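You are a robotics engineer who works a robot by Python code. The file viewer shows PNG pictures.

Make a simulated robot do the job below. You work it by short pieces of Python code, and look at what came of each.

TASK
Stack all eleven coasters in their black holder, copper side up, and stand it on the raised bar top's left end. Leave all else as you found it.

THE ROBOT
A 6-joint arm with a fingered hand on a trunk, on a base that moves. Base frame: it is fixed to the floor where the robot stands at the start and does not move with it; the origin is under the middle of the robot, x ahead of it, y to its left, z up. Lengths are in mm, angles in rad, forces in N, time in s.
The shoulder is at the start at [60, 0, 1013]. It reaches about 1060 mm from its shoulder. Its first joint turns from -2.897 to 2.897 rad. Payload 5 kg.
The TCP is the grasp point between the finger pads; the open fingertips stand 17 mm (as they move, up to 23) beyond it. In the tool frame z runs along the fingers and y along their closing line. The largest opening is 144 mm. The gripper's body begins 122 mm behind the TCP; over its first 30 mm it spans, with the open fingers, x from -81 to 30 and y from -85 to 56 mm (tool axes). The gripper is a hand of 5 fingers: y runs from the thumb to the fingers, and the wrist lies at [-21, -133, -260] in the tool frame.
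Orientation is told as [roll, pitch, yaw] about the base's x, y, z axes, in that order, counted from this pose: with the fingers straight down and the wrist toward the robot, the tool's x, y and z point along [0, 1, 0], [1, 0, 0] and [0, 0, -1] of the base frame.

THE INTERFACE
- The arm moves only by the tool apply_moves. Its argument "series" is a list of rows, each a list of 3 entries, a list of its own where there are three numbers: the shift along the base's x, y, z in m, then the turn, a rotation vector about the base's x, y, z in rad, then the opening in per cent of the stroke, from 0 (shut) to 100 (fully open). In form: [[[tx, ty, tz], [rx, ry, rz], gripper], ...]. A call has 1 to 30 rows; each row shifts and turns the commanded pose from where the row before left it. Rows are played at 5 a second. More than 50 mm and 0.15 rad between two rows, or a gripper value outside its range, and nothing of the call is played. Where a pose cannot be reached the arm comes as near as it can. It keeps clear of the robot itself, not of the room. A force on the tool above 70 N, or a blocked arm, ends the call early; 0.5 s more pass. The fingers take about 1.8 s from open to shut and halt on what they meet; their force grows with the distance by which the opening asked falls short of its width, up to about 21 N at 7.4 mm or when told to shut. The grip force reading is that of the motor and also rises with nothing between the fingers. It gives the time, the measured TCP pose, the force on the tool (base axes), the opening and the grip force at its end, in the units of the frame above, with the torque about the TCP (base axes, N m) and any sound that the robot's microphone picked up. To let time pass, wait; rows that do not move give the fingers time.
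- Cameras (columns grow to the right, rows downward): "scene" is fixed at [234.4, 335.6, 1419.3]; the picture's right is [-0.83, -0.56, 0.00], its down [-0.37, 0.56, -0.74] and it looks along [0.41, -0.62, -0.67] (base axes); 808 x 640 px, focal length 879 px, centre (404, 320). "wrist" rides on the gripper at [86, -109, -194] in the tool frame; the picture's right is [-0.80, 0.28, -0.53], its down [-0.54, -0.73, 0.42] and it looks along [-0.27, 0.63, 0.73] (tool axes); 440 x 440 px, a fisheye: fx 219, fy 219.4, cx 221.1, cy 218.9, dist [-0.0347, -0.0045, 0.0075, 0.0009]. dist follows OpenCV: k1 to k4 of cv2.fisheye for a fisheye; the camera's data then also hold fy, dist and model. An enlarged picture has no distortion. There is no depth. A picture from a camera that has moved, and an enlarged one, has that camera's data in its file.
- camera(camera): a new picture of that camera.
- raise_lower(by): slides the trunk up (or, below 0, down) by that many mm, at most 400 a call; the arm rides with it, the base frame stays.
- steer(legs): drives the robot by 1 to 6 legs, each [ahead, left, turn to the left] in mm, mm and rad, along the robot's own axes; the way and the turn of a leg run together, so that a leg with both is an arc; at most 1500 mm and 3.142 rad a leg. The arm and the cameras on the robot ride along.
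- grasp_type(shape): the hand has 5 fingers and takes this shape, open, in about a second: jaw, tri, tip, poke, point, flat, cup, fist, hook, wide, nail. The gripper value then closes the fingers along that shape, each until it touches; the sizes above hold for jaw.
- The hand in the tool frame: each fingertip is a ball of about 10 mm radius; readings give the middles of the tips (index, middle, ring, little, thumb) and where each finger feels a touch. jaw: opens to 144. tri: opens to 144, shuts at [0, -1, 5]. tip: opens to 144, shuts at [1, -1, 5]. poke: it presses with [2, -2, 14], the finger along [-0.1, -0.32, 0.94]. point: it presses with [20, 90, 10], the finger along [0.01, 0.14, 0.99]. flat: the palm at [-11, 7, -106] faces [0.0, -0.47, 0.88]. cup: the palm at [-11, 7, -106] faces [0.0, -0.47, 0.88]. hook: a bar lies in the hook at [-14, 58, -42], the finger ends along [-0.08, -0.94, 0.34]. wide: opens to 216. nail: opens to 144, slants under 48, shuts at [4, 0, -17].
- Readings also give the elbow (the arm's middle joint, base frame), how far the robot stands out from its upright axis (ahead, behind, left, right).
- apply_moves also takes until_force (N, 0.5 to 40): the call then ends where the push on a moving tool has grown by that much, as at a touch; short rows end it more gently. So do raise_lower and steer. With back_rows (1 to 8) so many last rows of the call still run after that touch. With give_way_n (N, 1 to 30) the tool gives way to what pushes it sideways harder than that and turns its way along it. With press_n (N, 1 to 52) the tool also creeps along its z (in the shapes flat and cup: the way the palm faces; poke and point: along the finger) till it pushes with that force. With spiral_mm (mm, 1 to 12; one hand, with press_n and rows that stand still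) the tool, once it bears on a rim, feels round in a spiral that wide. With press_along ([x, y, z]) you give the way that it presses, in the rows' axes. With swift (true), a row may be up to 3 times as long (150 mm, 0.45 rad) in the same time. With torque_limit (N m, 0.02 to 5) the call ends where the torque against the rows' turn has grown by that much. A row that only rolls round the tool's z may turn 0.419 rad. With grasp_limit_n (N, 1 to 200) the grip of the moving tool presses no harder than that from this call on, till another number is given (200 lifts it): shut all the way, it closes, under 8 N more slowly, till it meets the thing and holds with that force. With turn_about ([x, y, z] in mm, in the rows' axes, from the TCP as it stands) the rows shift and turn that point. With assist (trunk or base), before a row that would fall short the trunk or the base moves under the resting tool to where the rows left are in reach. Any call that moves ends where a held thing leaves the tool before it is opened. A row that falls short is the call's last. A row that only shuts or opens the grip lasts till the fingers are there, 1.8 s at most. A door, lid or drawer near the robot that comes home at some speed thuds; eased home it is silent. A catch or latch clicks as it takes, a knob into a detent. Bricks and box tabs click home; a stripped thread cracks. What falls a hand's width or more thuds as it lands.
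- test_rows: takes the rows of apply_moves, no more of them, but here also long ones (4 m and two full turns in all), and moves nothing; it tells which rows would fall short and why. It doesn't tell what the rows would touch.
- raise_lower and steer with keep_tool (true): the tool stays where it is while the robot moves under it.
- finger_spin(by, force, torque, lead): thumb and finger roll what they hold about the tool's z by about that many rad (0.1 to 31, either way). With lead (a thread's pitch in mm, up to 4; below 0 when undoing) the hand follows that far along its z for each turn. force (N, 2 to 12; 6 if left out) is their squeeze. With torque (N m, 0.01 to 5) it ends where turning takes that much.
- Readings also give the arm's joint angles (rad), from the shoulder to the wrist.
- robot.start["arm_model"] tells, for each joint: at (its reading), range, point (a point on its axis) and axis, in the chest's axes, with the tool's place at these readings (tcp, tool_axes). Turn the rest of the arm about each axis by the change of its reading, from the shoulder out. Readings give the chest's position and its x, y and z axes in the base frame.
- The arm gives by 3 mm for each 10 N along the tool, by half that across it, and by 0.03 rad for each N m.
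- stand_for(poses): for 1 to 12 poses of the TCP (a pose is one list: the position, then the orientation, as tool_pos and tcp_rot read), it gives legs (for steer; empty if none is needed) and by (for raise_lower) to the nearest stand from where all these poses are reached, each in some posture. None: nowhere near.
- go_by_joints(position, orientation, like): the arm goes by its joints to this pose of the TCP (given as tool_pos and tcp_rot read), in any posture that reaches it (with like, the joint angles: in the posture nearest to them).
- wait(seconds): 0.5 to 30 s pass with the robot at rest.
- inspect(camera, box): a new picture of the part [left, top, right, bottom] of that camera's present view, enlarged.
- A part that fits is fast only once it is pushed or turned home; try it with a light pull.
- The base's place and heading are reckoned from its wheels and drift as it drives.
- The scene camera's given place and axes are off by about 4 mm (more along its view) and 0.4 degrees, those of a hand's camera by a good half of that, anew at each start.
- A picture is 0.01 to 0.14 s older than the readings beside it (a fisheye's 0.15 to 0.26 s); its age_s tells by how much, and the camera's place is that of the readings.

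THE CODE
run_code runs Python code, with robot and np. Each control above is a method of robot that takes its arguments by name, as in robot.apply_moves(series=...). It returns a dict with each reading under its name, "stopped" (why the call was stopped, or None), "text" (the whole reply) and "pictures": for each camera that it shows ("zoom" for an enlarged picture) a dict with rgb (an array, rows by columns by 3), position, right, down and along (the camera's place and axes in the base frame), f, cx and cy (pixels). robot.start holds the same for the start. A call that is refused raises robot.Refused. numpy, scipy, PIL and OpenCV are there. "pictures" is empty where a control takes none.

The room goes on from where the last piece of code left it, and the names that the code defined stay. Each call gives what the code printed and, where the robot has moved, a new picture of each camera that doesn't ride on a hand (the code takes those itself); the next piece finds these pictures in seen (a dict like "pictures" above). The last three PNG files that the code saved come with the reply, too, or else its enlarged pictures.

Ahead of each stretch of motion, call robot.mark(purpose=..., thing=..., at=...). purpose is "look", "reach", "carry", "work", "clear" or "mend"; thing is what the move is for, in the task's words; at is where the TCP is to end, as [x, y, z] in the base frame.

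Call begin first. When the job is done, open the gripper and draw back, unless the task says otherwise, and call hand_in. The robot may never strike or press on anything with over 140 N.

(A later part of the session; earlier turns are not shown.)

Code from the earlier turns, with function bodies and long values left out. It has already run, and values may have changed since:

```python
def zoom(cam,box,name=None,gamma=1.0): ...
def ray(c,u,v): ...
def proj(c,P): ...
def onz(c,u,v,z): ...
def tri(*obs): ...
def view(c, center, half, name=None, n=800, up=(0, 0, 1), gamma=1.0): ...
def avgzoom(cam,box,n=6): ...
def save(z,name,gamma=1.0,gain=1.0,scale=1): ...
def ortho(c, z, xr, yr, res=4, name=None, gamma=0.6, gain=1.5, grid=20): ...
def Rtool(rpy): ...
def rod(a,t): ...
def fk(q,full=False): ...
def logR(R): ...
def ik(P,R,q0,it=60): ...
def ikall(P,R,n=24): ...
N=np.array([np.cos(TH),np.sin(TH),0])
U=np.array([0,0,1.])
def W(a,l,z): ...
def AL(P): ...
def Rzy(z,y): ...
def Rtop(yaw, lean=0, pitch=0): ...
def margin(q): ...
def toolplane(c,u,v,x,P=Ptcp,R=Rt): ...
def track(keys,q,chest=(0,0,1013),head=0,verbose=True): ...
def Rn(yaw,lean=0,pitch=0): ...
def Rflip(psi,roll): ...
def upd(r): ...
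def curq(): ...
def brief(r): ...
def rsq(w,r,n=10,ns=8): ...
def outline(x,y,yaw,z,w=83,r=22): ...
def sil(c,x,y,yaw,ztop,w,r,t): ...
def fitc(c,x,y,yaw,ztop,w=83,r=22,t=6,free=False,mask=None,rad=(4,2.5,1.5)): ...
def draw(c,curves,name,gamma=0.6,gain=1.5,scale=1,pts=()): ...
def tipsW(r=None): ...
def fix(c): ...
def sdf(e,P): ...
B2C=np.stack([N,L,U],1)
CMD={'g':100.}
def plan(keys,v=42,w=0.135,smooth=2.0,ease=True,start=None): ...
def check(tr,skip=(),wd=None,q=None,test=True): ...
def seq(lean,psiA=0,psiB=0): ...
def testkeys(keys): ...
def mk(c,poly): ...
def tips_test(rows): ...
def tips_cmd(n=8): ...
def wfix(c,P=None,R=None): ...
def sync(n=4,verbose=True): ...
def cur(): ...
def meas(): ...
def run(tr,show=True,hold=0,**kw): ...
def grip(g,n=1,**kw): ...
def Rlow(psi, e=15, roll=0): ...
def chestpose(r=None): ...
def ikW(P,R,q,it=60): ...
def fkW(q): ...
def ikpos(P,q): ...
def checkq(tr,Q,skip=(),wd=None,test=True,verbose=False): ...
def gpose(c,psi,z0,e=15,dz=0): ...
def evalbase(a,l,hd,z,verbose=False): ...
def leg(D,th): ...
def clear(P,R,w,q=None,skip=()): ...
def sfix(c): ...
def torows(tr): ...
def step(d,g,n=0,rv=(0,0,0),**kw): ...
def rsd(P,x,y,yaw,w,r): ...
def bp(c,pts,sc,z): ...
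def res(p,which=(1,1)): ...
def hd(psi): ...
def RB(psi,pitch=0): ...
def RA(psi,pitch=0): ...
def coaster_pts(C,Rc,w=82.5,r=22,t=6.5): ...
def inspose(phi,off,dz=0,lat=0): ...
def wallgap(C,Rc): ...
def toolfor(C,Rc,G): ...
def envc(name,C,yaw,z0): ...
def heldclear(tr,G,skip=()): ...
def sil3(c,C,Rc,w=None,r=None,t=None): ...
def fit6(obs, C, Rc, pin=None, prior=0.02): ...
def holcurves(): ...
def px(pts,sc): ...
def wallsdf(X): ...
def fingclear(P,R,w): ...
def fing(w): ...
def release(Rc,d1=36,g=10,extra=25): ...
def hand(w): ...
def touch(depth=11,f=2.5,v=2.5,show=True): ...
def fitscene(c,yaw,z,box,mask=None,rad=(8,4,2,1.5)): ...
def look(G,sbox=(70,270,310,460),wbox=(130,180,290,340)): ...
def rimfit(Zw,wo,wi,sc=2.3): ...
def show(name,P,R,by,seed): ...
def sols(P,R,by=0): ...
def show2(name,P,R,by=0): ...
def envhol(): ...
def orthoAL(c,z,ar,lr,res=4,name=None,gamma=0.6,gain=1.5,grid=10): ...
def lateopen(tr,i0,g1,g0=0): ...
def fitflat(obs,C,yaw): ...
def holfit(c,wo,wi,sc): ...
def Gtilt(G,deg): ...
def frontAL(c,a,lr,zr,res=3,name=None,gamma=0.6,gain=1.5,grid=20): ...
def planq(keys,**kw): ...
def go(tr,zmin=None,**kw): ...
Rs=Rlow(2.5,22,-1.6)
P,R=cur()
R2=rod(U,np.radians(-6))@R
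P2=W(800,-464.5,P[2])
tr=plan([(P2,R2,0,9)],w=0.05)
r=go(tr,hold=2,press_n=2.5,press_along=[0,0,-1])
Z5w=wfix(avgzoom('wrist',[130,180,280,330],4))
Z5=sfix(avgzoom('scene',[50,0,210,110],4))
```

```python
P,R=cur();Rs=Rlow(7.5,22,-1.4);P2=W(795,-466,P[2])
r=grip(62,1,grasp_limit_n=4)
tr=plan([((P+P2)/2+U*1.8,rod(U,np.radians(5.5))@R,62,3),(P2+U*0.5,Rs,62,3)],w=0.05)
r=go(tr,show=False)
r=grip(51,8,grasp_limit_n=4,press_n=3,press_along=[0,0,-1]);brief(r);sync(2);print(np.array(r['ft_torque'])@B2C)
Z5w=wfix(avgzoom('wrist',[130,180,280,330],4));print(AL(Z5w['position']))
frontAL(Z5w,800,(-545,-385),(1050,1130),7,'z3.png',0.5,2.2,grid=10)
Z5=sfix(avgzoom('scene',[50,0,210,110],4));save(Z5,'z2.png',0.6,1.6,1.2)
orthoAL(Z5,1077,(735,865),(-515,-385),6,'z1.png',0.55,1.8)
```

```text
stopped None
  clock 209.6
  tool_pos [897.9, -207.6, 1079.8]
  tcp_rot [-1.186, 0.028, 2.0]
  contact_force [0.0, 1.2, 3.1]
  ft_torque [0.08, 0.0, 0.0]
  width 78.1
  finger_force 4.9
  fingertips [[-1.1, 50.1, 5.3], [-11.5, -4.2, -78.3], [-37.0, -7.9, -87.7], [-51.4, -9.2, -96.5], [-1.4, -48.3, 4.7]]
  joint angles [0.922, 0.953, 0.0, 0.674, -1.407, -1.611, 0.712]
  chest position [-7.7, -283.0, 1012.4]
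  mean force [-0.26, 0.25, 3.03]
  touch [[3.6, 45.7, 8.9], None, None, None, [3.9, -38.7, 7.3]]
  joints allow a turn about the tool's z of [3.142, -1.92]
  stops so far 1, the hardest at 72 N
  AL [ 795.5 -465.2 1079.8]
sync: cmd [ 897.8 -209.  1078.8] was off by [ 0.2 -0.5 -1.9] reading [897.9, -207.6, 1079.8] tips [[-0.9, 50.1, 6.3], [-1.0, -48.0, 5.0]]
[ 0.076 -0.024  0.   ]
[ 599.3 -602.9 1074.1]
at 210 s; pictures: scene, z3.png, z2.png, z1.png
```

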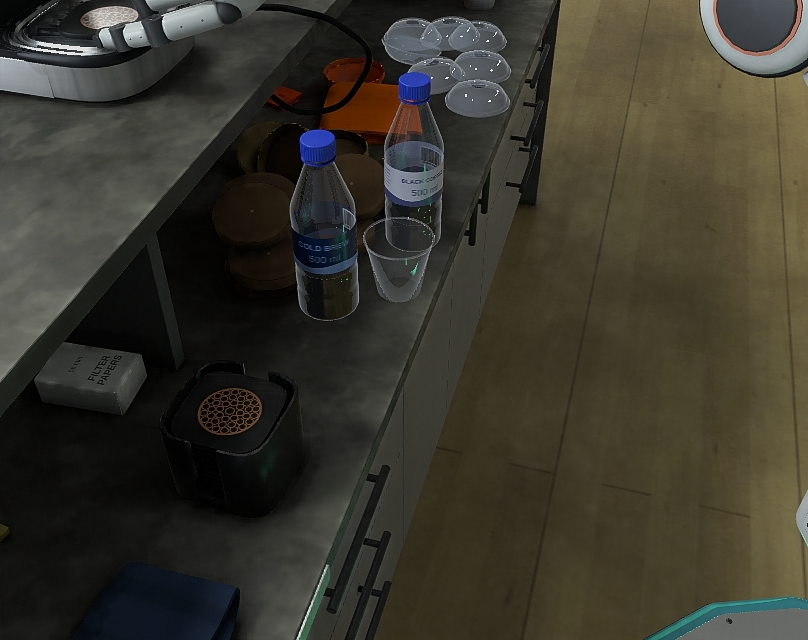

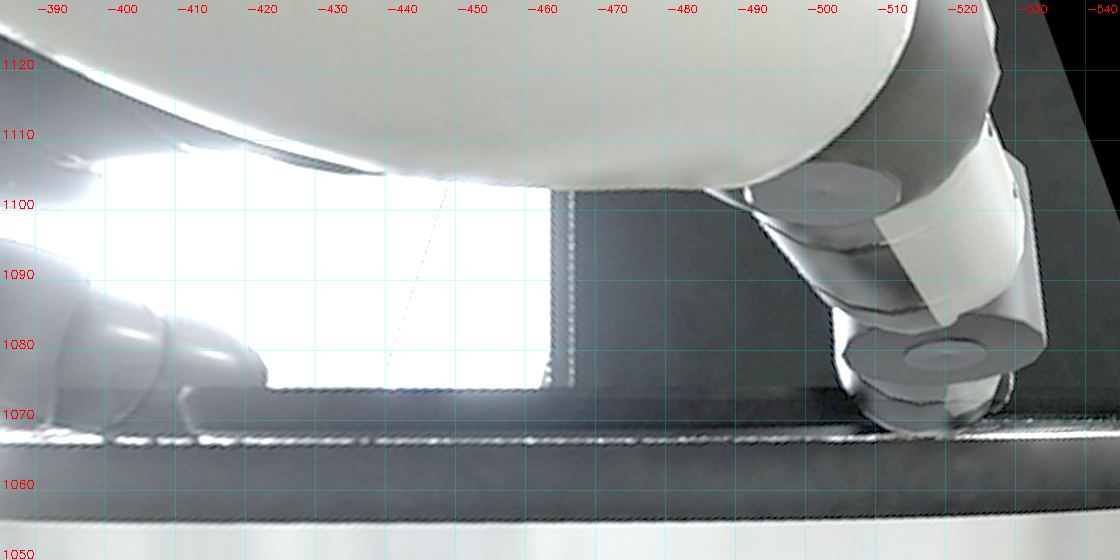

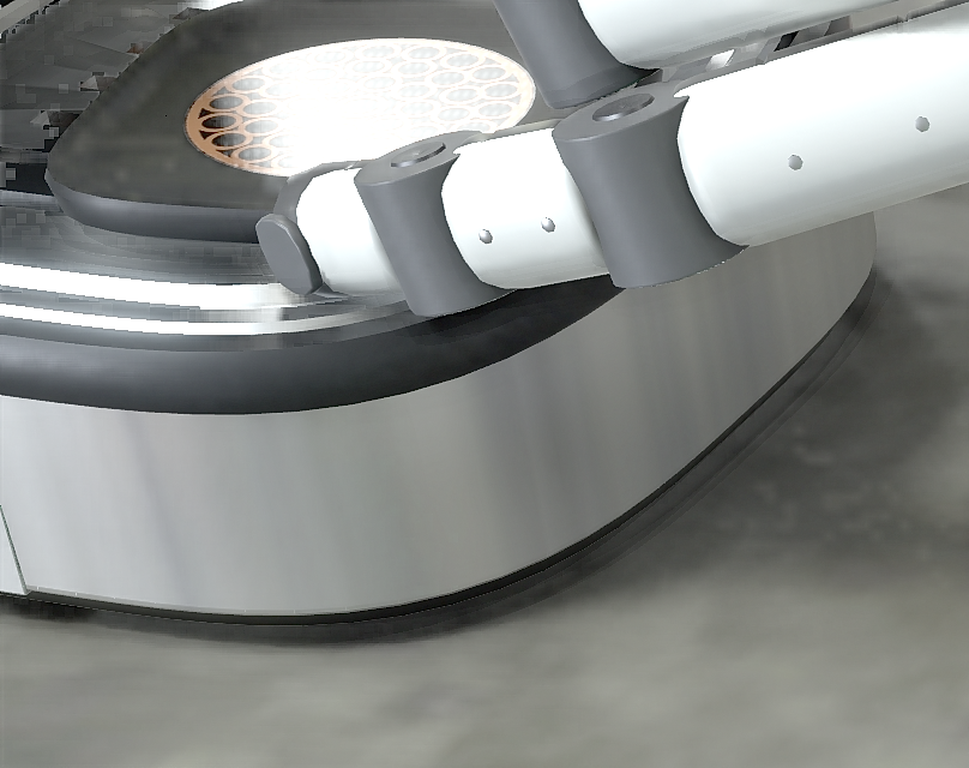

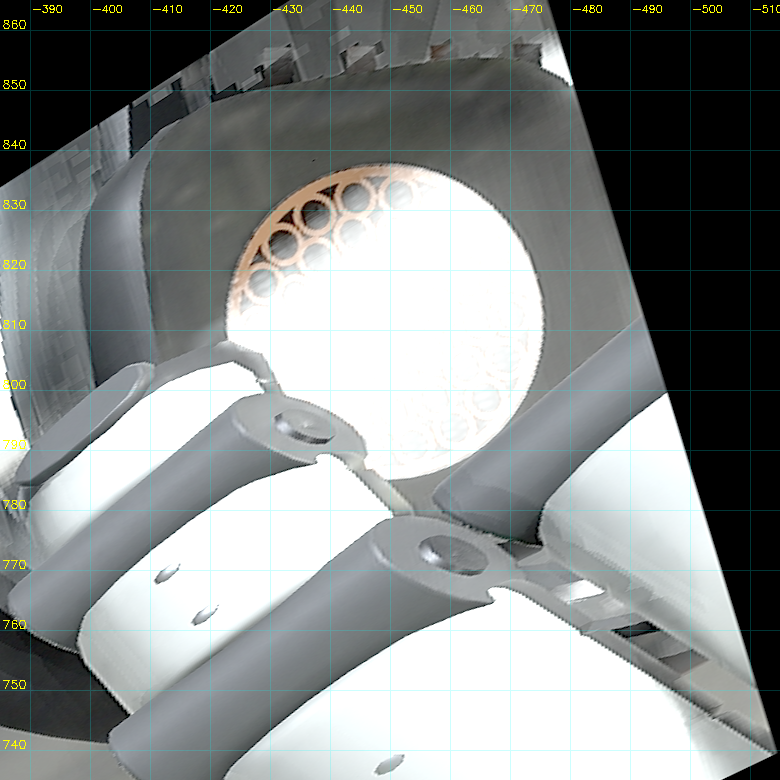

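```python
P,R=cur();d5=rod(U,np.radians(7.5))@N;T=P+R@np.array([0,-48,5])
def rollpose(roll,a,dz=0):
    Rr=rod(d5,np.radians(roll));return (T+Rr@(P-T)-N*a+U*dz,Rr@R,51)
tr=[(P,R,51)]+[rollpose(*k) for k in ((-1.4,0,-0.4),(-1.4,0,-0.4),(1.5,0,-0.2),(3.1,3,0),(3.3,11,0.2),(3.3,20,0.5),(3.2,28,0.5),(3.0,32,0.5))]
robot.mark(purpose='work',thing='coaster',at=tr[-1][0].round(0).tolist())
r=go(tr,hold=1)
Z5w=wfix(avgzoom('wrist',[130,180,280,330],3));print(AL(Z5w['position']))
frontAL(Z5w,768,(-545,-385),(1050,1130),7,'z3.png',0.5,2.2,grid=10)
Z5=sfix(avgzoom('scene',[50,0,210,110],3));save(Z5,'z2.png',0.6,1.6,1.2)
orthoAL(Z5,1077,(720,850),(-515,-385),6,'z1.png',0.55,1.8)
```

```text
stopped None
  clock 211.8
  tool_pos [866.6, -217.0, 1081.7]
  tcp_rot [-1.178, -0.025, 2.001]
  contact_force [0.6, -1.2, 1.3]
  ft_torque [-0.08, -0.05, -0.02]
  width 77.4
  finger_force 3.9
  fingertips [[-0.2, 50.1, 6.1], [-11.5, -4.2, -78.3], [-37.0, -7.9, -87.7], [-51.4, -9.2, -96.5], [0.3, -48.1, 4.0]]
  joint angles [0.951, 0.836, 0.0, 0.88, -1.353, -1.632, 0.661]
  chest position [-7.7, -283.0, 1012.4]
  touch [[2.9, 41.7, 7.2], None, None, None, [3.3, -40.0, 5.5]]
  joints allow a turn about the tool's z of [3.142, -1.92]
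  stops so far 1, the hardest at 72 N
  AL [ 762.9 -464.9 1081.7]
  meas-cmd [-0.7  1.6 -0.1] [-0.006  0.007 -0.002]
[ 567.3 -602.6 1071.3]
at 212 s; pictures: scene, z3.png, z2.png, z1.png
```

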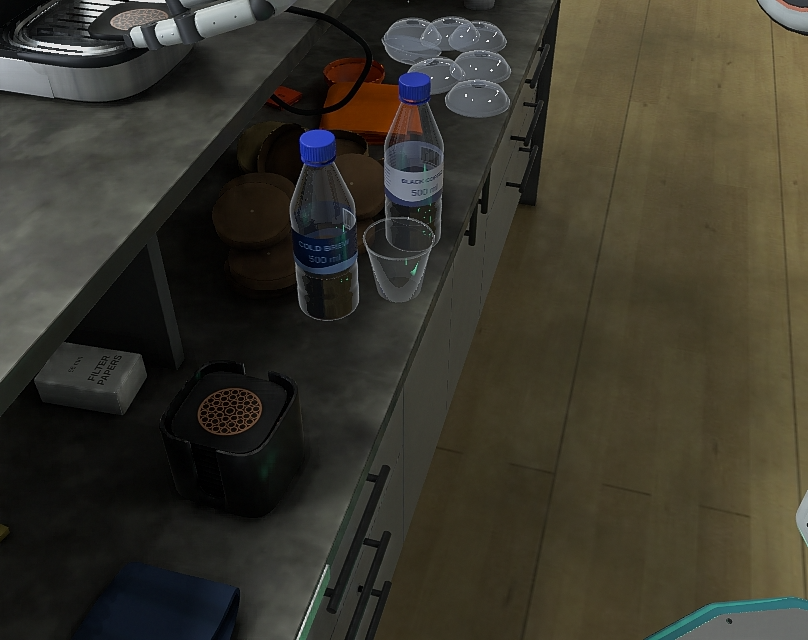

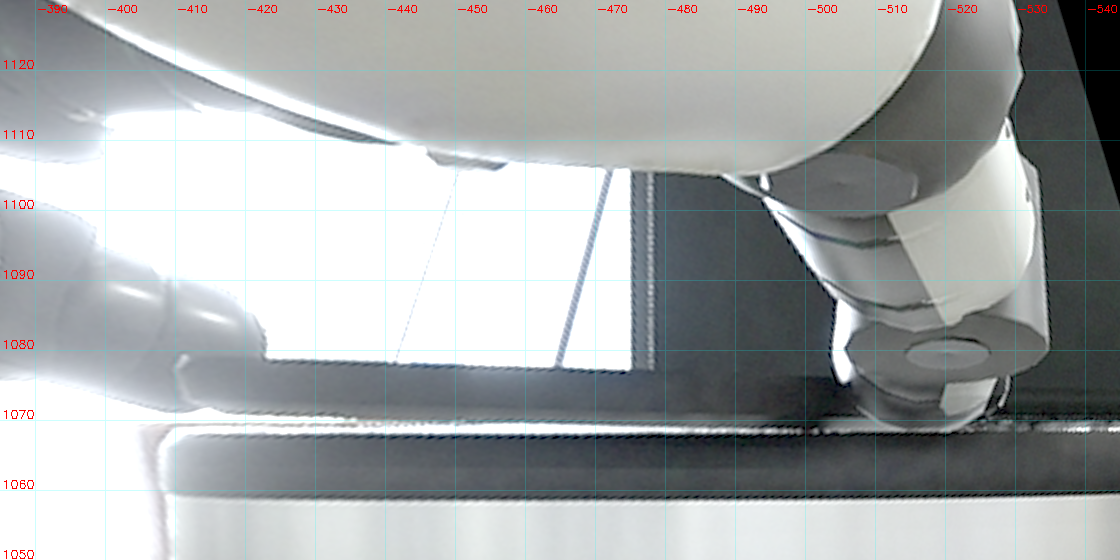

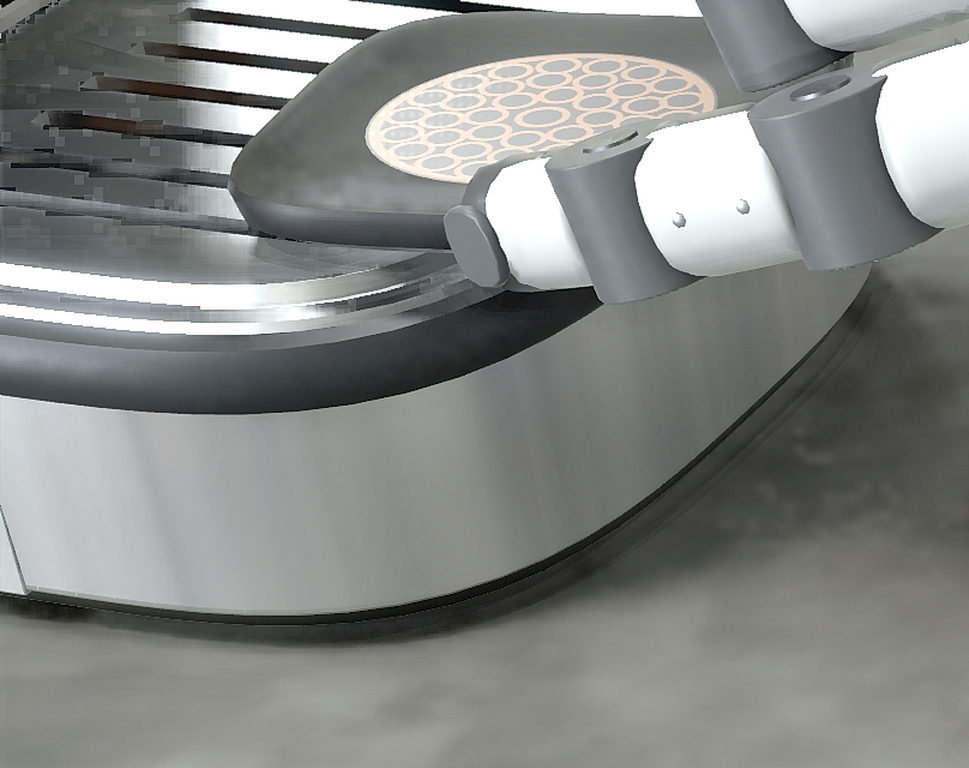

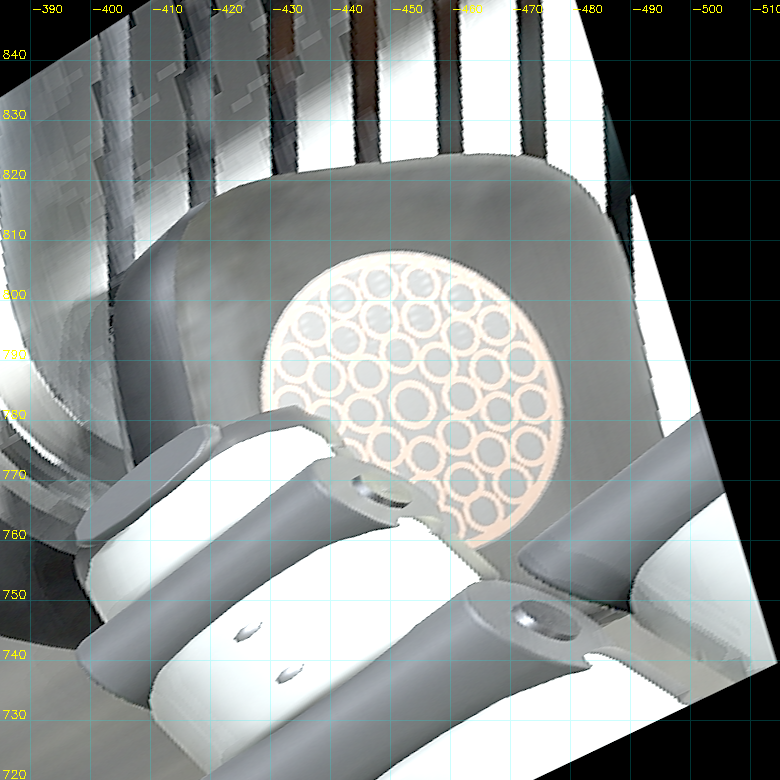

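```python
tr=[cur()+(51,)]+[rollpose(*k) for k in ((3.0,35,0.5),(2.6,37.2,0.5),(1.8,37.5,0.5))]
r=go(tr,show=False)
r=grip(66,1);brief(r)
Z5w=wfix(avgzoom('wrist',[130,180,280,330],3));print(AL(Z5w['position']))
frontAL(Z5w,762,(-545,-385),(1050,1130),7,'z3.png',0.5,2.2,grid=10)
Z5=sfix(avgzoom('scene',[60,0,220,110],3));save(Z5,'z2.png',0.6,1.6,1.2)
orthoAL(Z5,1077,(720,850),(-515,-385),6,'z1.png',0.55,1.8)
```

```text
stopped None
  clock 214.2
  tool_pos [861.2, -221.6, 1081.1]
  tcp_rot [-1.181, -0.004, 2.0]
  contact_force [-1.0, -0.6, 1.7]
  ft_torque [-0.08, -0.03, -0.03]
  width 102.4
  finger_force 0.0
  fingertips [[0.0, 58.0, 5.7], [-11.5, -6.1, -67.2], [-36.3, -9.7, -79.0], [-52.0, -9.7, -91.0], [-0.2, -62.8, 5.2]]
  joint angles [0.953, 0.81, 0.0, 0.925, -1.365, -1.62, 0.623]
  chest position [-7.8, -283.0, 1012.4]
  mean force [0.05, 0.45, 1.43]
  touch [None, None, None, None, [9.2, -62.5, 7.8]]
  joints allow a turn about the tool's z of [3.142, -1.92]
  stops so far 1, the hardest at 72 N
  AL [ 756.3 -467.7 1081.1]
[ 561.8 -602.8 1072.6]
at 215 s; pictures: scene, z3.png, z2.png, z1.png
```

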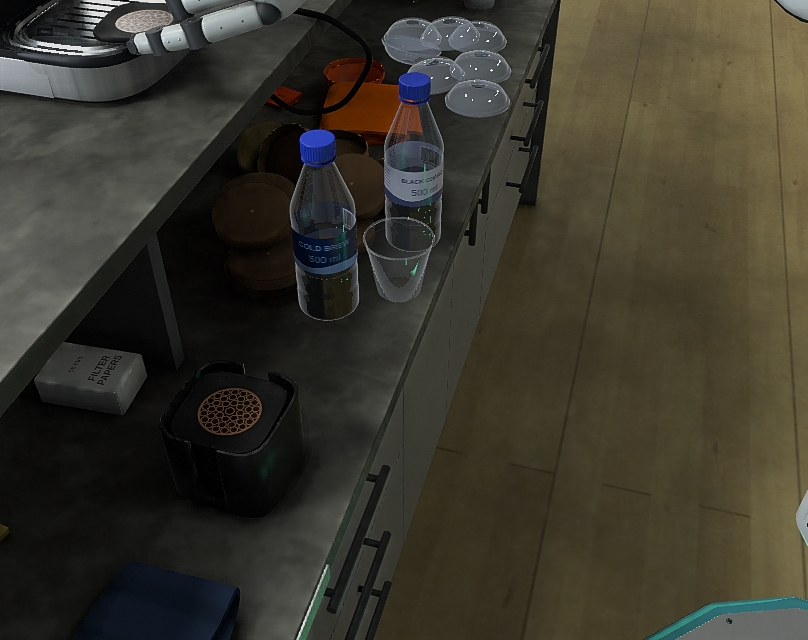

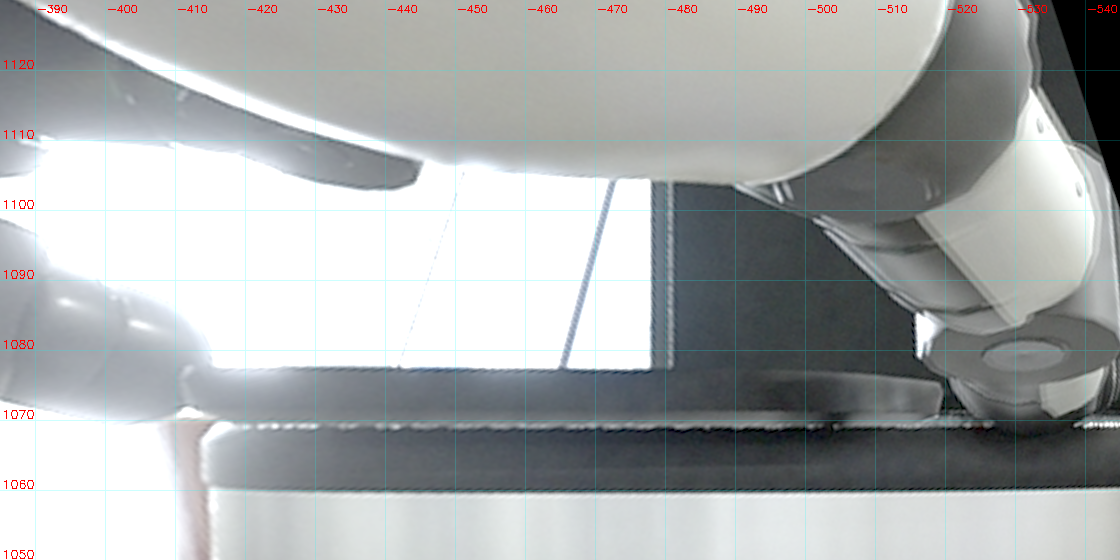

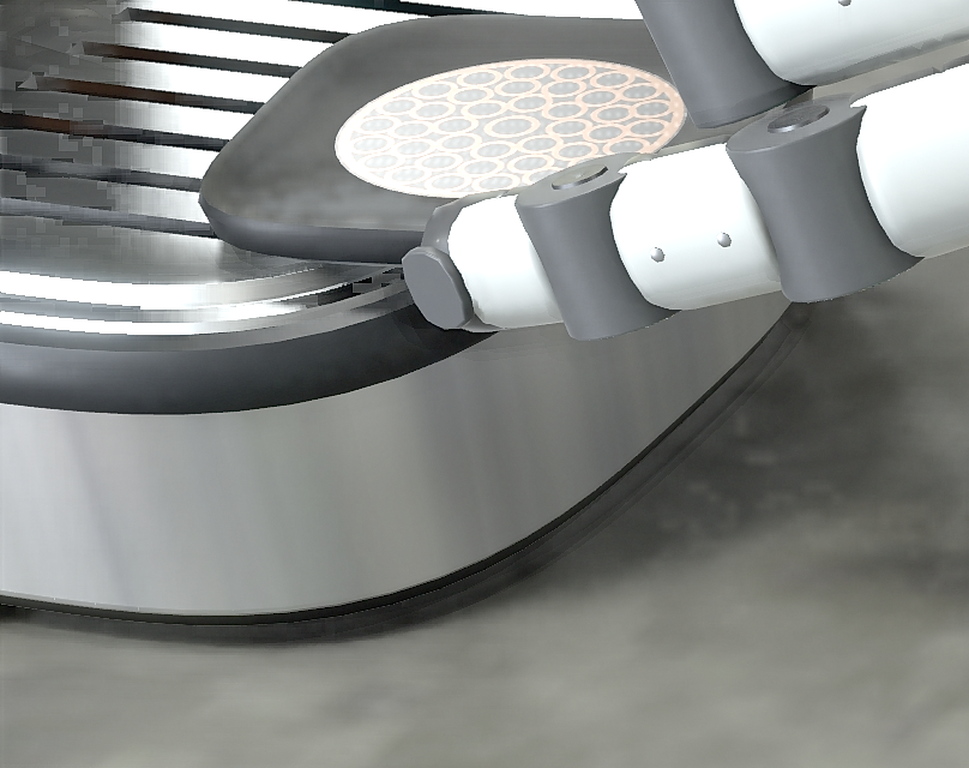

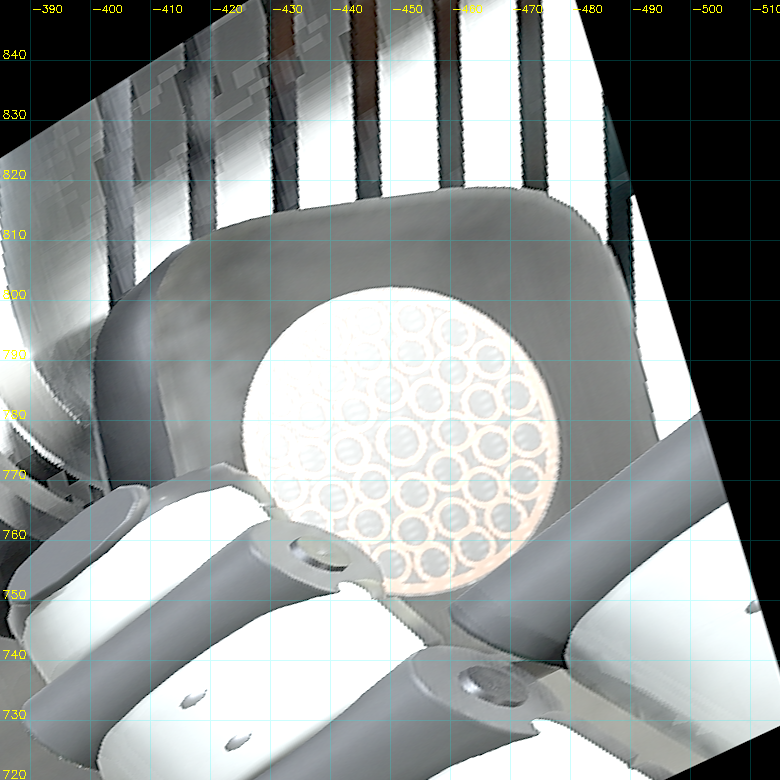

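```python
sync(2)
Cc=W(776.5,-458,1073.8);yw=17.3+8
envc('c5',Cc,yw,1070.5)
P,R=cur();CMD['g']=66
Ra=RA(-2,20);Ppre=W(706,-461,1079)
S=sols(Ppre,Ra);print(S)
tr,Q=planq([dict(P=P+U*9-8*N,R=R,g=66,v=10),dict(P=W(716,-462,1108),R=Rlow(4,24),g=45,v=18),dict(P=Ppre,R=Ra,g=22,seed=[q for q in S if q[4]<0][0],via=[(0.35,W(700,-458,1118)),(0.7,W(696,-458,1104))])])
checkq(tr,Q,verbose=True)
for k in ('c5','bar','bottle1n','bottle2'): print(k,[clear(P_,R_,max(5,g*1.44),q)[k][0] for (P_,R_,g),q in zip(tr,Q)])
```

```text
sync: cmd [ 862.2 -220.2 1080.7] was off by [ 0.1  0.  -0.1] reading [861.2, -221.6, 1081.1] tips [[-0.2, 58.1, 6.1], [-0.1, -61.0, 5.0]]
[array([ 0.835,  0.461,  1.915, -0.055, -1.383,  0.711])]
    0 [ 757.7 -466.6 1080.7] [ 0.96  0.82  0.92 -1.36 -1.63  0.62] z [ 0.92  0.12 -0.37] y [-0.13  0.99  0.01]
    1 [ 756.  -466.6 1082.5] [ 0.96  0.81  0.93 -1.36 -1.63  0.62] z [ 0.92  0.12 -0.37] y [-0.13  0.99  0.01]
    2 [ 750.4 -466.3 1087.8] [ 0.96  0.78  0.95 -1.36 -1.63  0.62] z [ 0.92  0.12 -0.38] y [-0.13  0.99  0.01]
    3 [ 738.5 -465.2 1096.1] [ 0.97  0.72  1.03 -1.37 -1.61  0.61] z [ 0.92  0.1  -0.39] y [-0.11  0.99  0.01]
    4 [ 724.5 -463.2 1103.9] [ 0.97  0.65  1.12 -1.38 -1.58  0.6 ] z [ 0.91  0.08 -0.4 ] y [-0.08  1.    0.01]
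    5 [ 714.7 -461.1 1109.7] [ 0.98  0.61  1.2  -1.35 -1.55  0.59] z [ 0.91  0.07 -0.4 ] y [-0.04  1.    0.07]
    6 [ 709.7 -459.8 1113.3] [ 0.99  0.58  1.27 -1.26 -1.54  0.6 ] z [ 0.92  0.07 -0.39] y [0.   0.98 0.17]
    7 [ 705.8 -458.8 1115.9] [ 1.    0.55  1.35 -1.16 -1.53  0.61] z [ 0.92  0.06 -0.38] y [0.05 0.95 0.29]
    8 [ 702.8 -458.  1117.4] [ 1.    0.53  1.43 -1.06 -1.51  0.62] z [ 0.93  0.06 -0.37] y [0.1  0.91 0.4 ]
    9 [ 700.7 -457.6 1118. ] [ 1.    0.52  1.5  -0.96 -1.5   0.63] z [ 0.93  0.06 -0.36] y [0.14 0.85 0.51]
    10 [ 699.2 -457.4 1117.5] [ 0.99  0.5   1.57 -0.86 -1.49  0.64] z [ 0.94  0.05 -0.35] y [0.18 0.78 0.6 ]
    11 [ 698.  -457.4 1115.4] [ 0.99  0.49  1.63 -0.75 -1.47  0.65] z [ 0.94  0.04 -0.34] y [0.22 0.69 0.69]
    12 [ 697.1 -457.5 1111.8] [ 0.97  0.47  1.7  -0.64 -1.46  0.66] z [ 0.94  0.03 -0.34] y [0.26 0.59 0.77]
    13 [ 696.5 -457.6 1107.6] [ 0.95  0.46  1.76 -0.53 -1.45  0.67] z [ 0.94  0.02 -0.34] y [0.29 0.48 0.83]
    14 [ 696.7 -457.8 1102.6] [ 0.93  0.45  1.81 -0.42 -1.43  0.68] z [ 0.94  0.01 -0.34] y [0.31 0.36 0.88]
    15 [ 698.4 -458.4 1096.5] [ 0.9   0.45  1.86 -0.3  -1.42  0.69] z [ 0.94 -0.01 -0.34] y [0.33 0.24 0.91]
    16 [ 702.  -459.5 1088.3] [ 0.87  0.45  1.89 -0.18 -1.4   0.7 ] z [ 0.94 -0.02 -0.34] y [0.34 0.11 0.93]
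    17 [ 704.8 -460.6 1081.5] [ 0.84  0.46  1.91 -0.09 -1.39  0.71] z [ 0.94 -0.03 -0.34] y [0.34 0.02 0.94]
    18 [ 706. -461. 1079.] [ 0.84  0.46  1.92 -0.06 -1.38  0.71] z [ 0.94 -0.03 -0.34] y [ 0.34 -0.01  0.94]
rows 18 rot 1.67 max step 16 mm 0.135 rad q_end [ 0.84  0.46  1.92 -0.06 -1.38  0.71] margin 0.65 min|q6| 1.38
 clear {'tray': (-4.2, 'ttip', 0), 'c5': (-0.1, 'itip', 0), 'bar': (17.7, 'tIP', 18)}
 test: every row is in reach
c5 [-0.1, 0.6, 3.3, 10.1, 19.4, 25.9, 28.6, 30.6, 32.2, 33.3, 33.9, 34.1, 34.2, 34.2, 33.7, 31.7, 28.7, 21.1, 18.2]
bar [46.3, 48.1, 53.4, 61.8, 69.3, 72.7, 72.1, 70.1, 67.7, 64.9, 61.5, 57.1, 51.8, 46.5, 40.7, 34.2, 26.1, 19.9, 17.7]
bottle1n [96.3, 97.6, 101.6, 108.6, 113.4, 120.1, 126.7, 121.2, 115.6, 109.6, 103.1, 94.9, 85.5, 76.5, 67.7, 59.1, 50.0, 43.6, 41.4]
bottle2 [52.9, 54.5, 59.4, 68.7, 78.4, 78.6, 69.9, 61.2, 56.1, 55.1, 58.7, 66.3, 77.2, 67.1, 58.6, 51.4, 45.1, 42.2, 41.4]
at 215 s; pictures: scene
```

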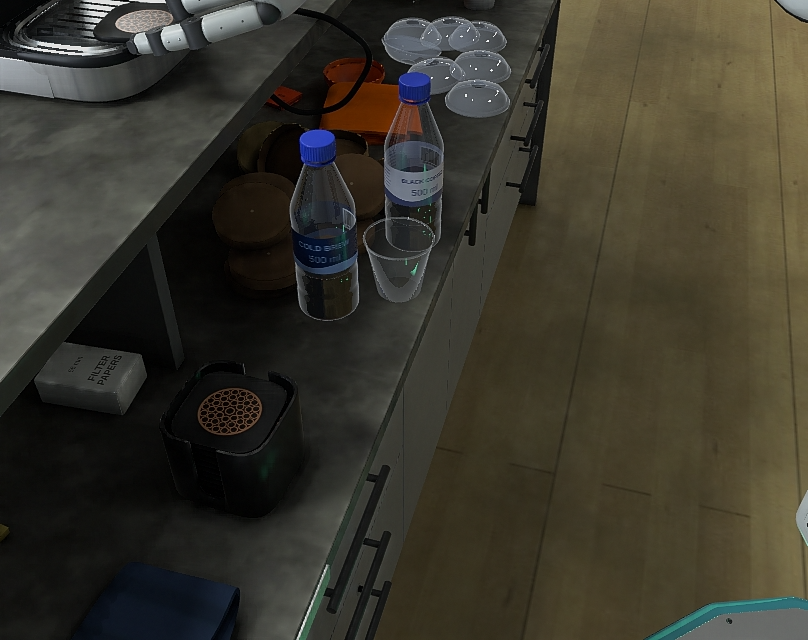

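```python
Ra=RA(-2,18.5)
tr,Q=planq([dict(P=P+U*10-6*N,R=R,g=66,v=10),dict(P=W(716,-462,1108),R=Rlow(4,24),g=60,v=18),dict(P=Ppre,R=Ra,g=22,seed=[q for q in S if q[4]<0][0],via=[(0.35,W(702,-458,1113)),(0.7,W(698,-458,1101))])])
tr=[(P_,R_,66 if i<4 else max(22,66-(i-3)*7)) for i,(P_,R_,g) in enumerate(tr)]
checkq(tr,Q)
assert min(min(clear(P_,R_,max(5,g*1.44),q)[k][0] for k in ('bottle1n','bottle2')) for (P_,R_,g),q in zip(tr,Q))>28
robot.mark(purpose='reach',thing='coaster',at=Ppre.round(0).tolist())
r=go(tr,zmin=1078,hold=2)
P,R=cur();tips=[(P+R@np.array(r['fingertips'][i]),9) for i in (0,4)]
Zs=sfix(avgzoom('scene',[85,0,245,110],4));Zw=wfix(avgzoom('wrist',[160,215,260,315],4))
cv=[coaster_pts(Cc,rod(U,np.radians(yw)))]
draw(Zs,cv,'z1.png',0.6,1.6,1.3,pts=tips);draw(Zw,cv,'z2.png',0.6,1.8,2,pts=tips)
```

```text
rows 18 rot 1.67 max step 16 mm 0.135 rad q_end [ 0.83  0.48  1.91 -0.03 -1.43  0.72] margin 0.65 min|q6| 1.43
 clear {'tray': (-4.2, 'ttip', 0), 'c5': (-0.1, 'itip', 0), 'bar': (16.8, 'tIP', 18), 'bottle2': (37.3, 'wrist', 18), 'bottle1n': (39.8, 'tMCP', 18)}
 test: every row is in reach
  stopped None
  clock 218.8
  tool_pos [810.5, -229.6, 1079.1]
  tcp_rot [-0.001, -1.241, 0.27]
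  contact_force [0.0, 0.0, 0.3]
  ft_torque [0.01, 0.0, 0.02]
  width 30.3
  finger_force 0.1
  fingertips [[-0.3, 25.5, 6.4], [-11.5, -6.1, -67.2], [-35.0, -9.4, -78.1], [-51.7, -11.9, -87.7], [0.1, -27.9, 3.5]]
  joint angles [0.834, 0.469, 0.0, 1.915, -0.038, -1.415, 0.719]
  chest position [-8.1, -282.8, 1012.3]
  mean force [0.0, -0.27, 0.15]
  joints allow a turn about the tool's z of [2.443, -3.316]
  stops so far 1, the hardest at 72 N
  AL [ 705.6 -460.2 1079.1]
  meas-cmd [-0.7  0.6  0.1] [-0.002  0.007  0.002]
at 219 s; pictures: scene, z1.png, z2.png
```

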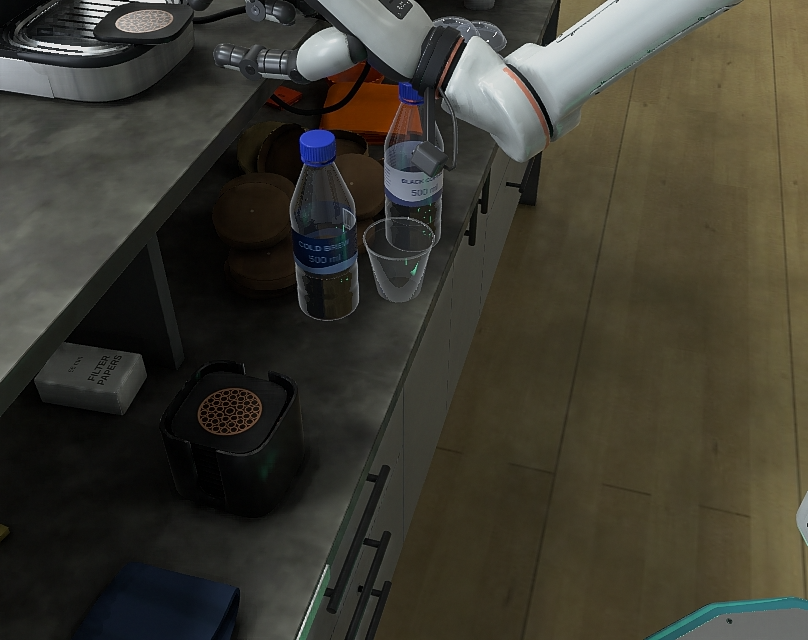

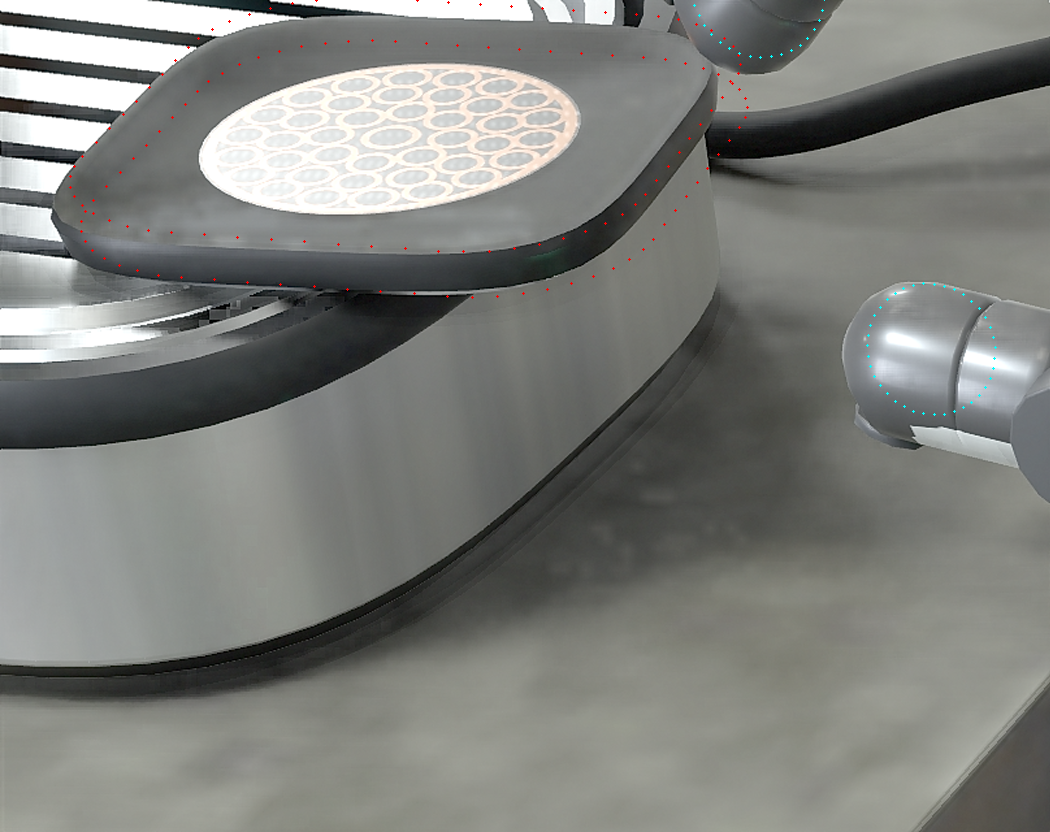

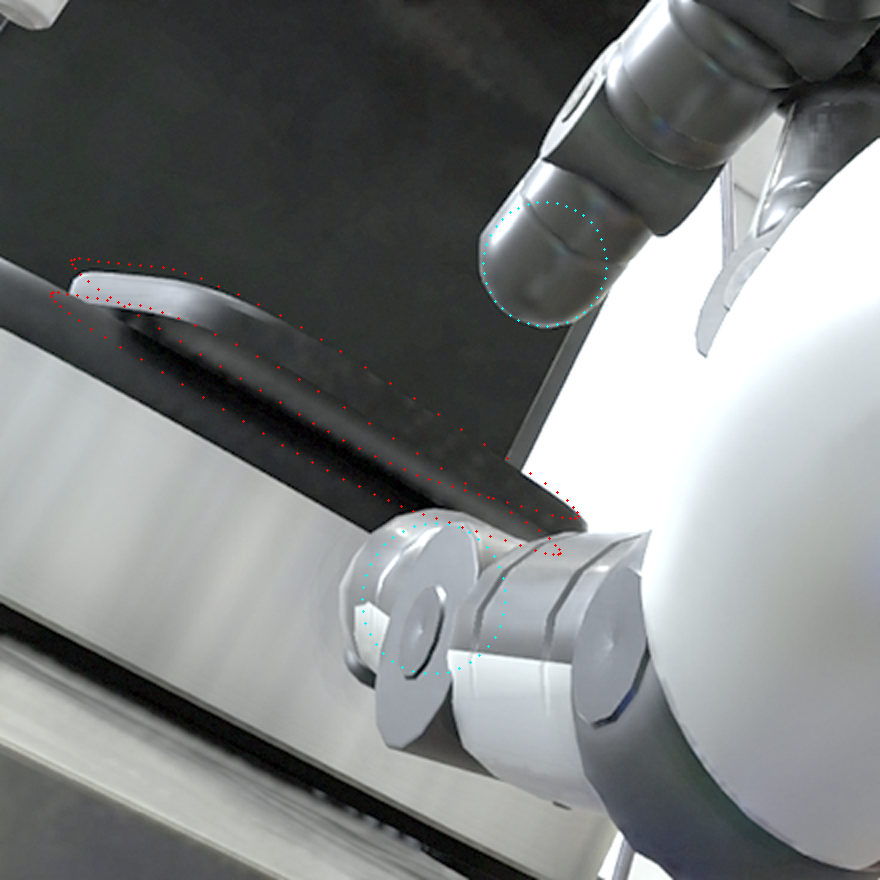

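```python
Cc=W(777,-459,1073.2)
Pg=W(746.8,-463.5,1075.5)
print({k:d for k,d in clear(Pg,Ra,22,curq()).items() if d[0]<35})
robot.mark(purpose='reach',thing='coaster',at=Pg.round(0).tolist())
r=go(plan([(W(722,-462.5,1076.5),Ra,22,12),(Pg,Ra,15,8)]),show=False,until_force=4);print(r['stopped'],AL(r['tool_pos']))
if not r['stopped']:
    r=grip(0,1,grasp_limit_n=14);brief(r)
Rc_=rod(U,np.radians(yw));P,R=cur();G5=(R.T@(Cc-P),R.T@Rc_);print(G5)
Zs=sfix(avgzoom('scene',[85,0,245,110],4));draw(Zs,[],'z1.png',0.6,1.6,1.3)
```

```text
{'bar': (14.1, 'tMCP'), 'bottle2': (21.7, 'wrist'), 'tray': (2.0, 'ttip'), 'c5': (5.6, 'ttip')}
None [ 747.  -463.9 1075.6]
  stopped None
  clock 222.7
  tool_pos [850.1, -219.8, 1075.1]
  tcp_rot [0.0, -1.245, 0.272]
  contact_force [-0.3, -0.3, 0.6]
  ft_torque [0.05, -0.08, -0.04]
  width 5.9
  finger_force 14.4
  fingertips [[1.3, 10.5, 5.0], [-12.6, -5.7, -75.5], [-34.3, -10.1, -85.8], [-51.7, -10.0, -95.4], [0.5, -12.4, 4.8]]
  joint angles [0.805, 0.56, 0.0, 1.778, -0.037, -1.356, 0.696]
  chest position [-8.0, -282.8, 1012.4]
  mean force [0.2, 0.01, 0.16]
  touch [[2.5, 3.6, 6.6], None, None, None, [-0.4, -4.4, 1.6]]
  joints allow a turn about the tool's z of [2.443, -3.316]
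  stops so far 1, the hardest at 72 N
  AL [ 746.3 -462.7 1075.1]
(array([ 5.551,  7.346, 29.203]), array([[ 0.174,  0.985, -0.   ],
       [ 0.312, -0.055,  0.948],
       [ 0.934, -0.165, -0.317]]))
at 223 s; pictures: scene, z1.png
```

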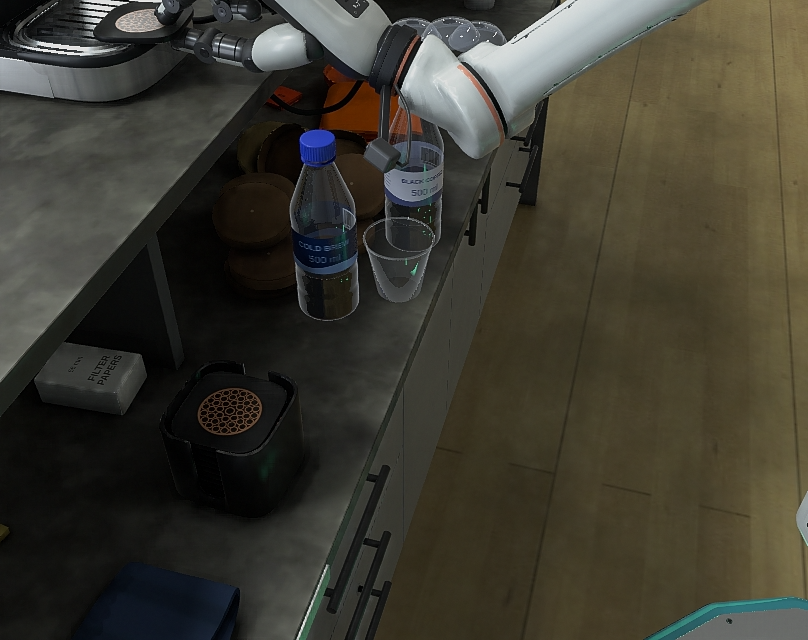

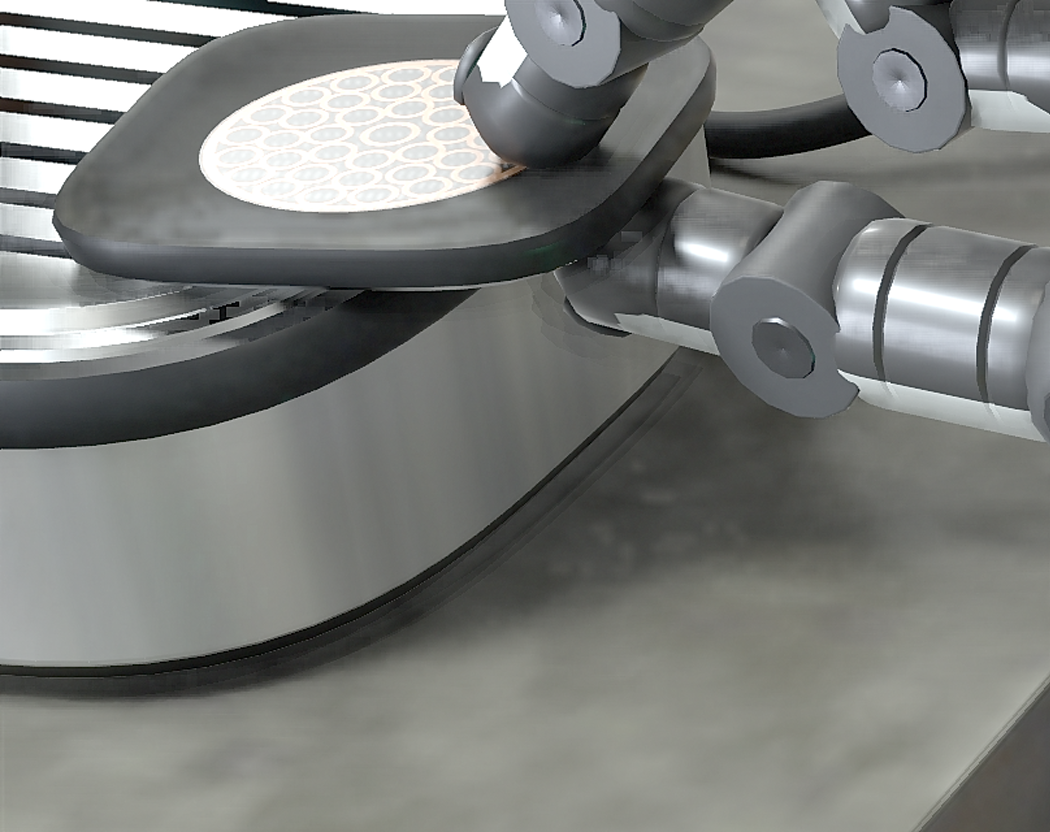

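```python
P,R=cur();G=Gtilt(G5,18.5);G=(G[0]+[2,0,-2],G[1])
for phi in (30,33,36,39):
    C_,R_=inspose(phi,6,0);Pp,Rp=toolfor(C_,R_,G);q,ok=ikW(Pp,Rp,np.array([0.1,0.3,2.4,0.9,-1.4,0.2]));q2,ok2=ikW(Pp-36*R_[:,0],Rp,q)
    print('  ',phi,AL(Pp),fingclear(Pp,Rp,6),fingclear(Pp,Rp,15),'wall %.1f'%wallgap(C_,R_),q.round(2),ok,q2[2].round(2),ok2)
C_,R_=inspose(35,7,0);Pi,Ri=toolfor(C_,R_,G);Pp=Pi+U*26
tr,Q=planq([dict(P=P+U*30-5*N,R=R,v=12),dict(P=Pp,R=Ri,v=36,via=[(0.2,W(690,-425,1115)),(0.45,W(615,-320,1095)),(0.65,W(578,-235,1050)),(0.85,W(570,-196,982))])],g0=0)
checkq(tr,Q,skip=('c5',))
for dg in (0,18.5,24): heldclear(tr[3:],Gtilt(G5,dg),skip=('c5',))
```

```text
30 [ 572.4 -186.1  912.4] [3.6, 39.9] [0.9, 44.3] wall 2.8 [ 0.07  0.45  2.43  1.05 -1.77  0.34] True 2.52 True
   33 [ 574.5 -186.3  915.4] [8.0, 43.4] [5.2, 47.9] wall 2.5 [ 0.07  0.4   2.43  1.   -1.64  0.25] True 2.52 True
   36 [ 576.8 -186.4  918.4] [12.4, 47.0] [9.6, 51.4] wall 2.2 [ 0.07  0.35  2.43  0.96 -1.51  0.16] True 2.51 True
   39 [ 579.2 -186.5  921.2] [16.7, 50.5] [13.9, 53.8] wall 1.9 [ 0.08  0.3   2.42  0.92 -1.39  0.07] True 2.5 True
rows 17 rot 0.35 max step 36 mm 0.035 rad q_end [ 0.07  0.28  2.44  0.95 -1.48  0.12] margin 0.08 min|q6| 1.20
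 clear {'tray': (-0.7, 'ttip', 0), 'bar': (15.7, 'tMCP', 0), 'bottle2': (21.7, 'wrist', 0), 'holder': (33.6, 'ttip', 17)}
 test: every row is in reach
 held {'tray': (20.6, 0), 'bar': (23.5, 10), 'holder': (31.3, 14)}
 held {'tray': (-1.6, 0), 'holder': (13.4, 14), 'bar': (22.0, 8)}
 held {'tray': (-7.9, 0), 'holder': (8.2, 14), 'bar': (20.6, 8)}
at 223 s; pictures: scene
```

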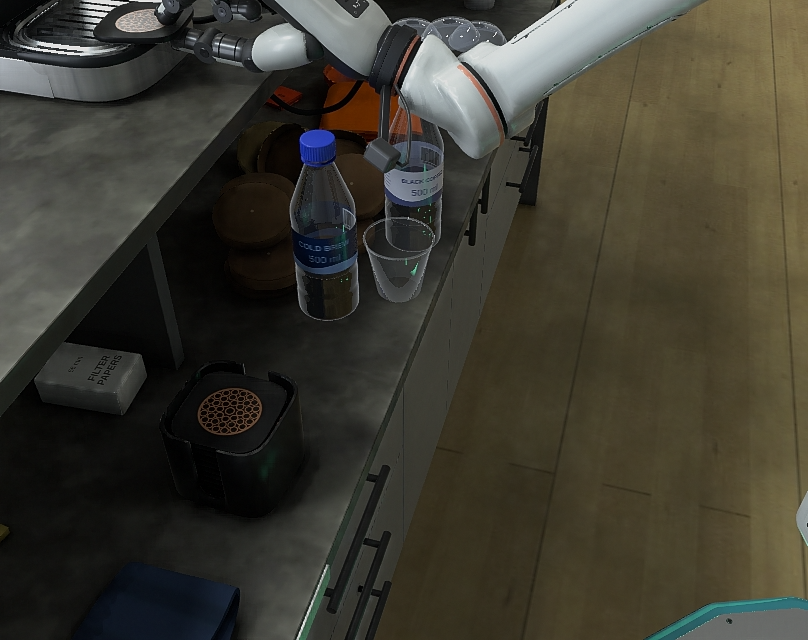

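```python
tr,Q=planq([dict(P=P+U*35-3*N,R=R,v=12),dict(P=Pp,R=Ri,v=34,via=[(0.2,W(690,-425,1118)),(0.45,W(615,-320,1095)),(0.65,W(578,-235,1050)),(0.85,W(570,-196,982))])],g0=0)
checkq(tr,Q,skip=('c5',))
robot.mark(purpose='carry',thing='coaster',at=Pi.round(0).tolist())
r=go(tr,zmin=Pp[2]-1,hold=2)
Zs,Zw=look(G,(140,310,340,470),(130,190,280,340))
```

```text
rows 18 rot 0.35 max step 34 mm 0.033 rad q_end [ 0.07  0.28  2.44  0.95 -1.48  0.12] margin 0.08 min|q6| 1.20
 clear {'tray': (-0.7, 'ttip', 0), 'bar': (15.7, 'tMCP', 0), 'bottle2': (21.7, 'wrist', 0), 'holder': (33.6, 'ttip', 18)}
 test: every row is in reach
  stopped None
  clock 227.0
  tool_pos [603.5, -6.2, 945.7]
  tcp_rot [-0.169, -0.956, 0.246]
  contact_force [0.1, -0.4, -0.1]
  ft_torque [0.0, 0.0, 0.0]
  width 3.2
  finger_force 14.4
  fingertips [[3.6, 12.2, 5.3], [-12.0, -3.1, -83.2], [-36.0, -6.0, -93.0], [-51.9, -7.5, -99.9], [0.2, -12.1, 3.4]]
  joint angles [0.073, 0.265, 0.0, 2.445, 0.941, -1.457, 0.113]
  chest position [-8.5, -282.1, 1012.2]
  mean force [0.04, -0.18, -0.75]
  touch [[2.0, 5.4, 6.5], None, None, None, [1.1, -2.3, 3.9]]
  joints allow a turn about the tool's z of [2.618, -2.618]
  stops so far 1, the hardest at 72 N
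  AL [ 574.4 -185.4  945.7]
  meas-cmd [-0.9  0.7  2.3] [0.002 0.005 0.004]
at 227 s; pictures: scene, z1.png, z2.png
```

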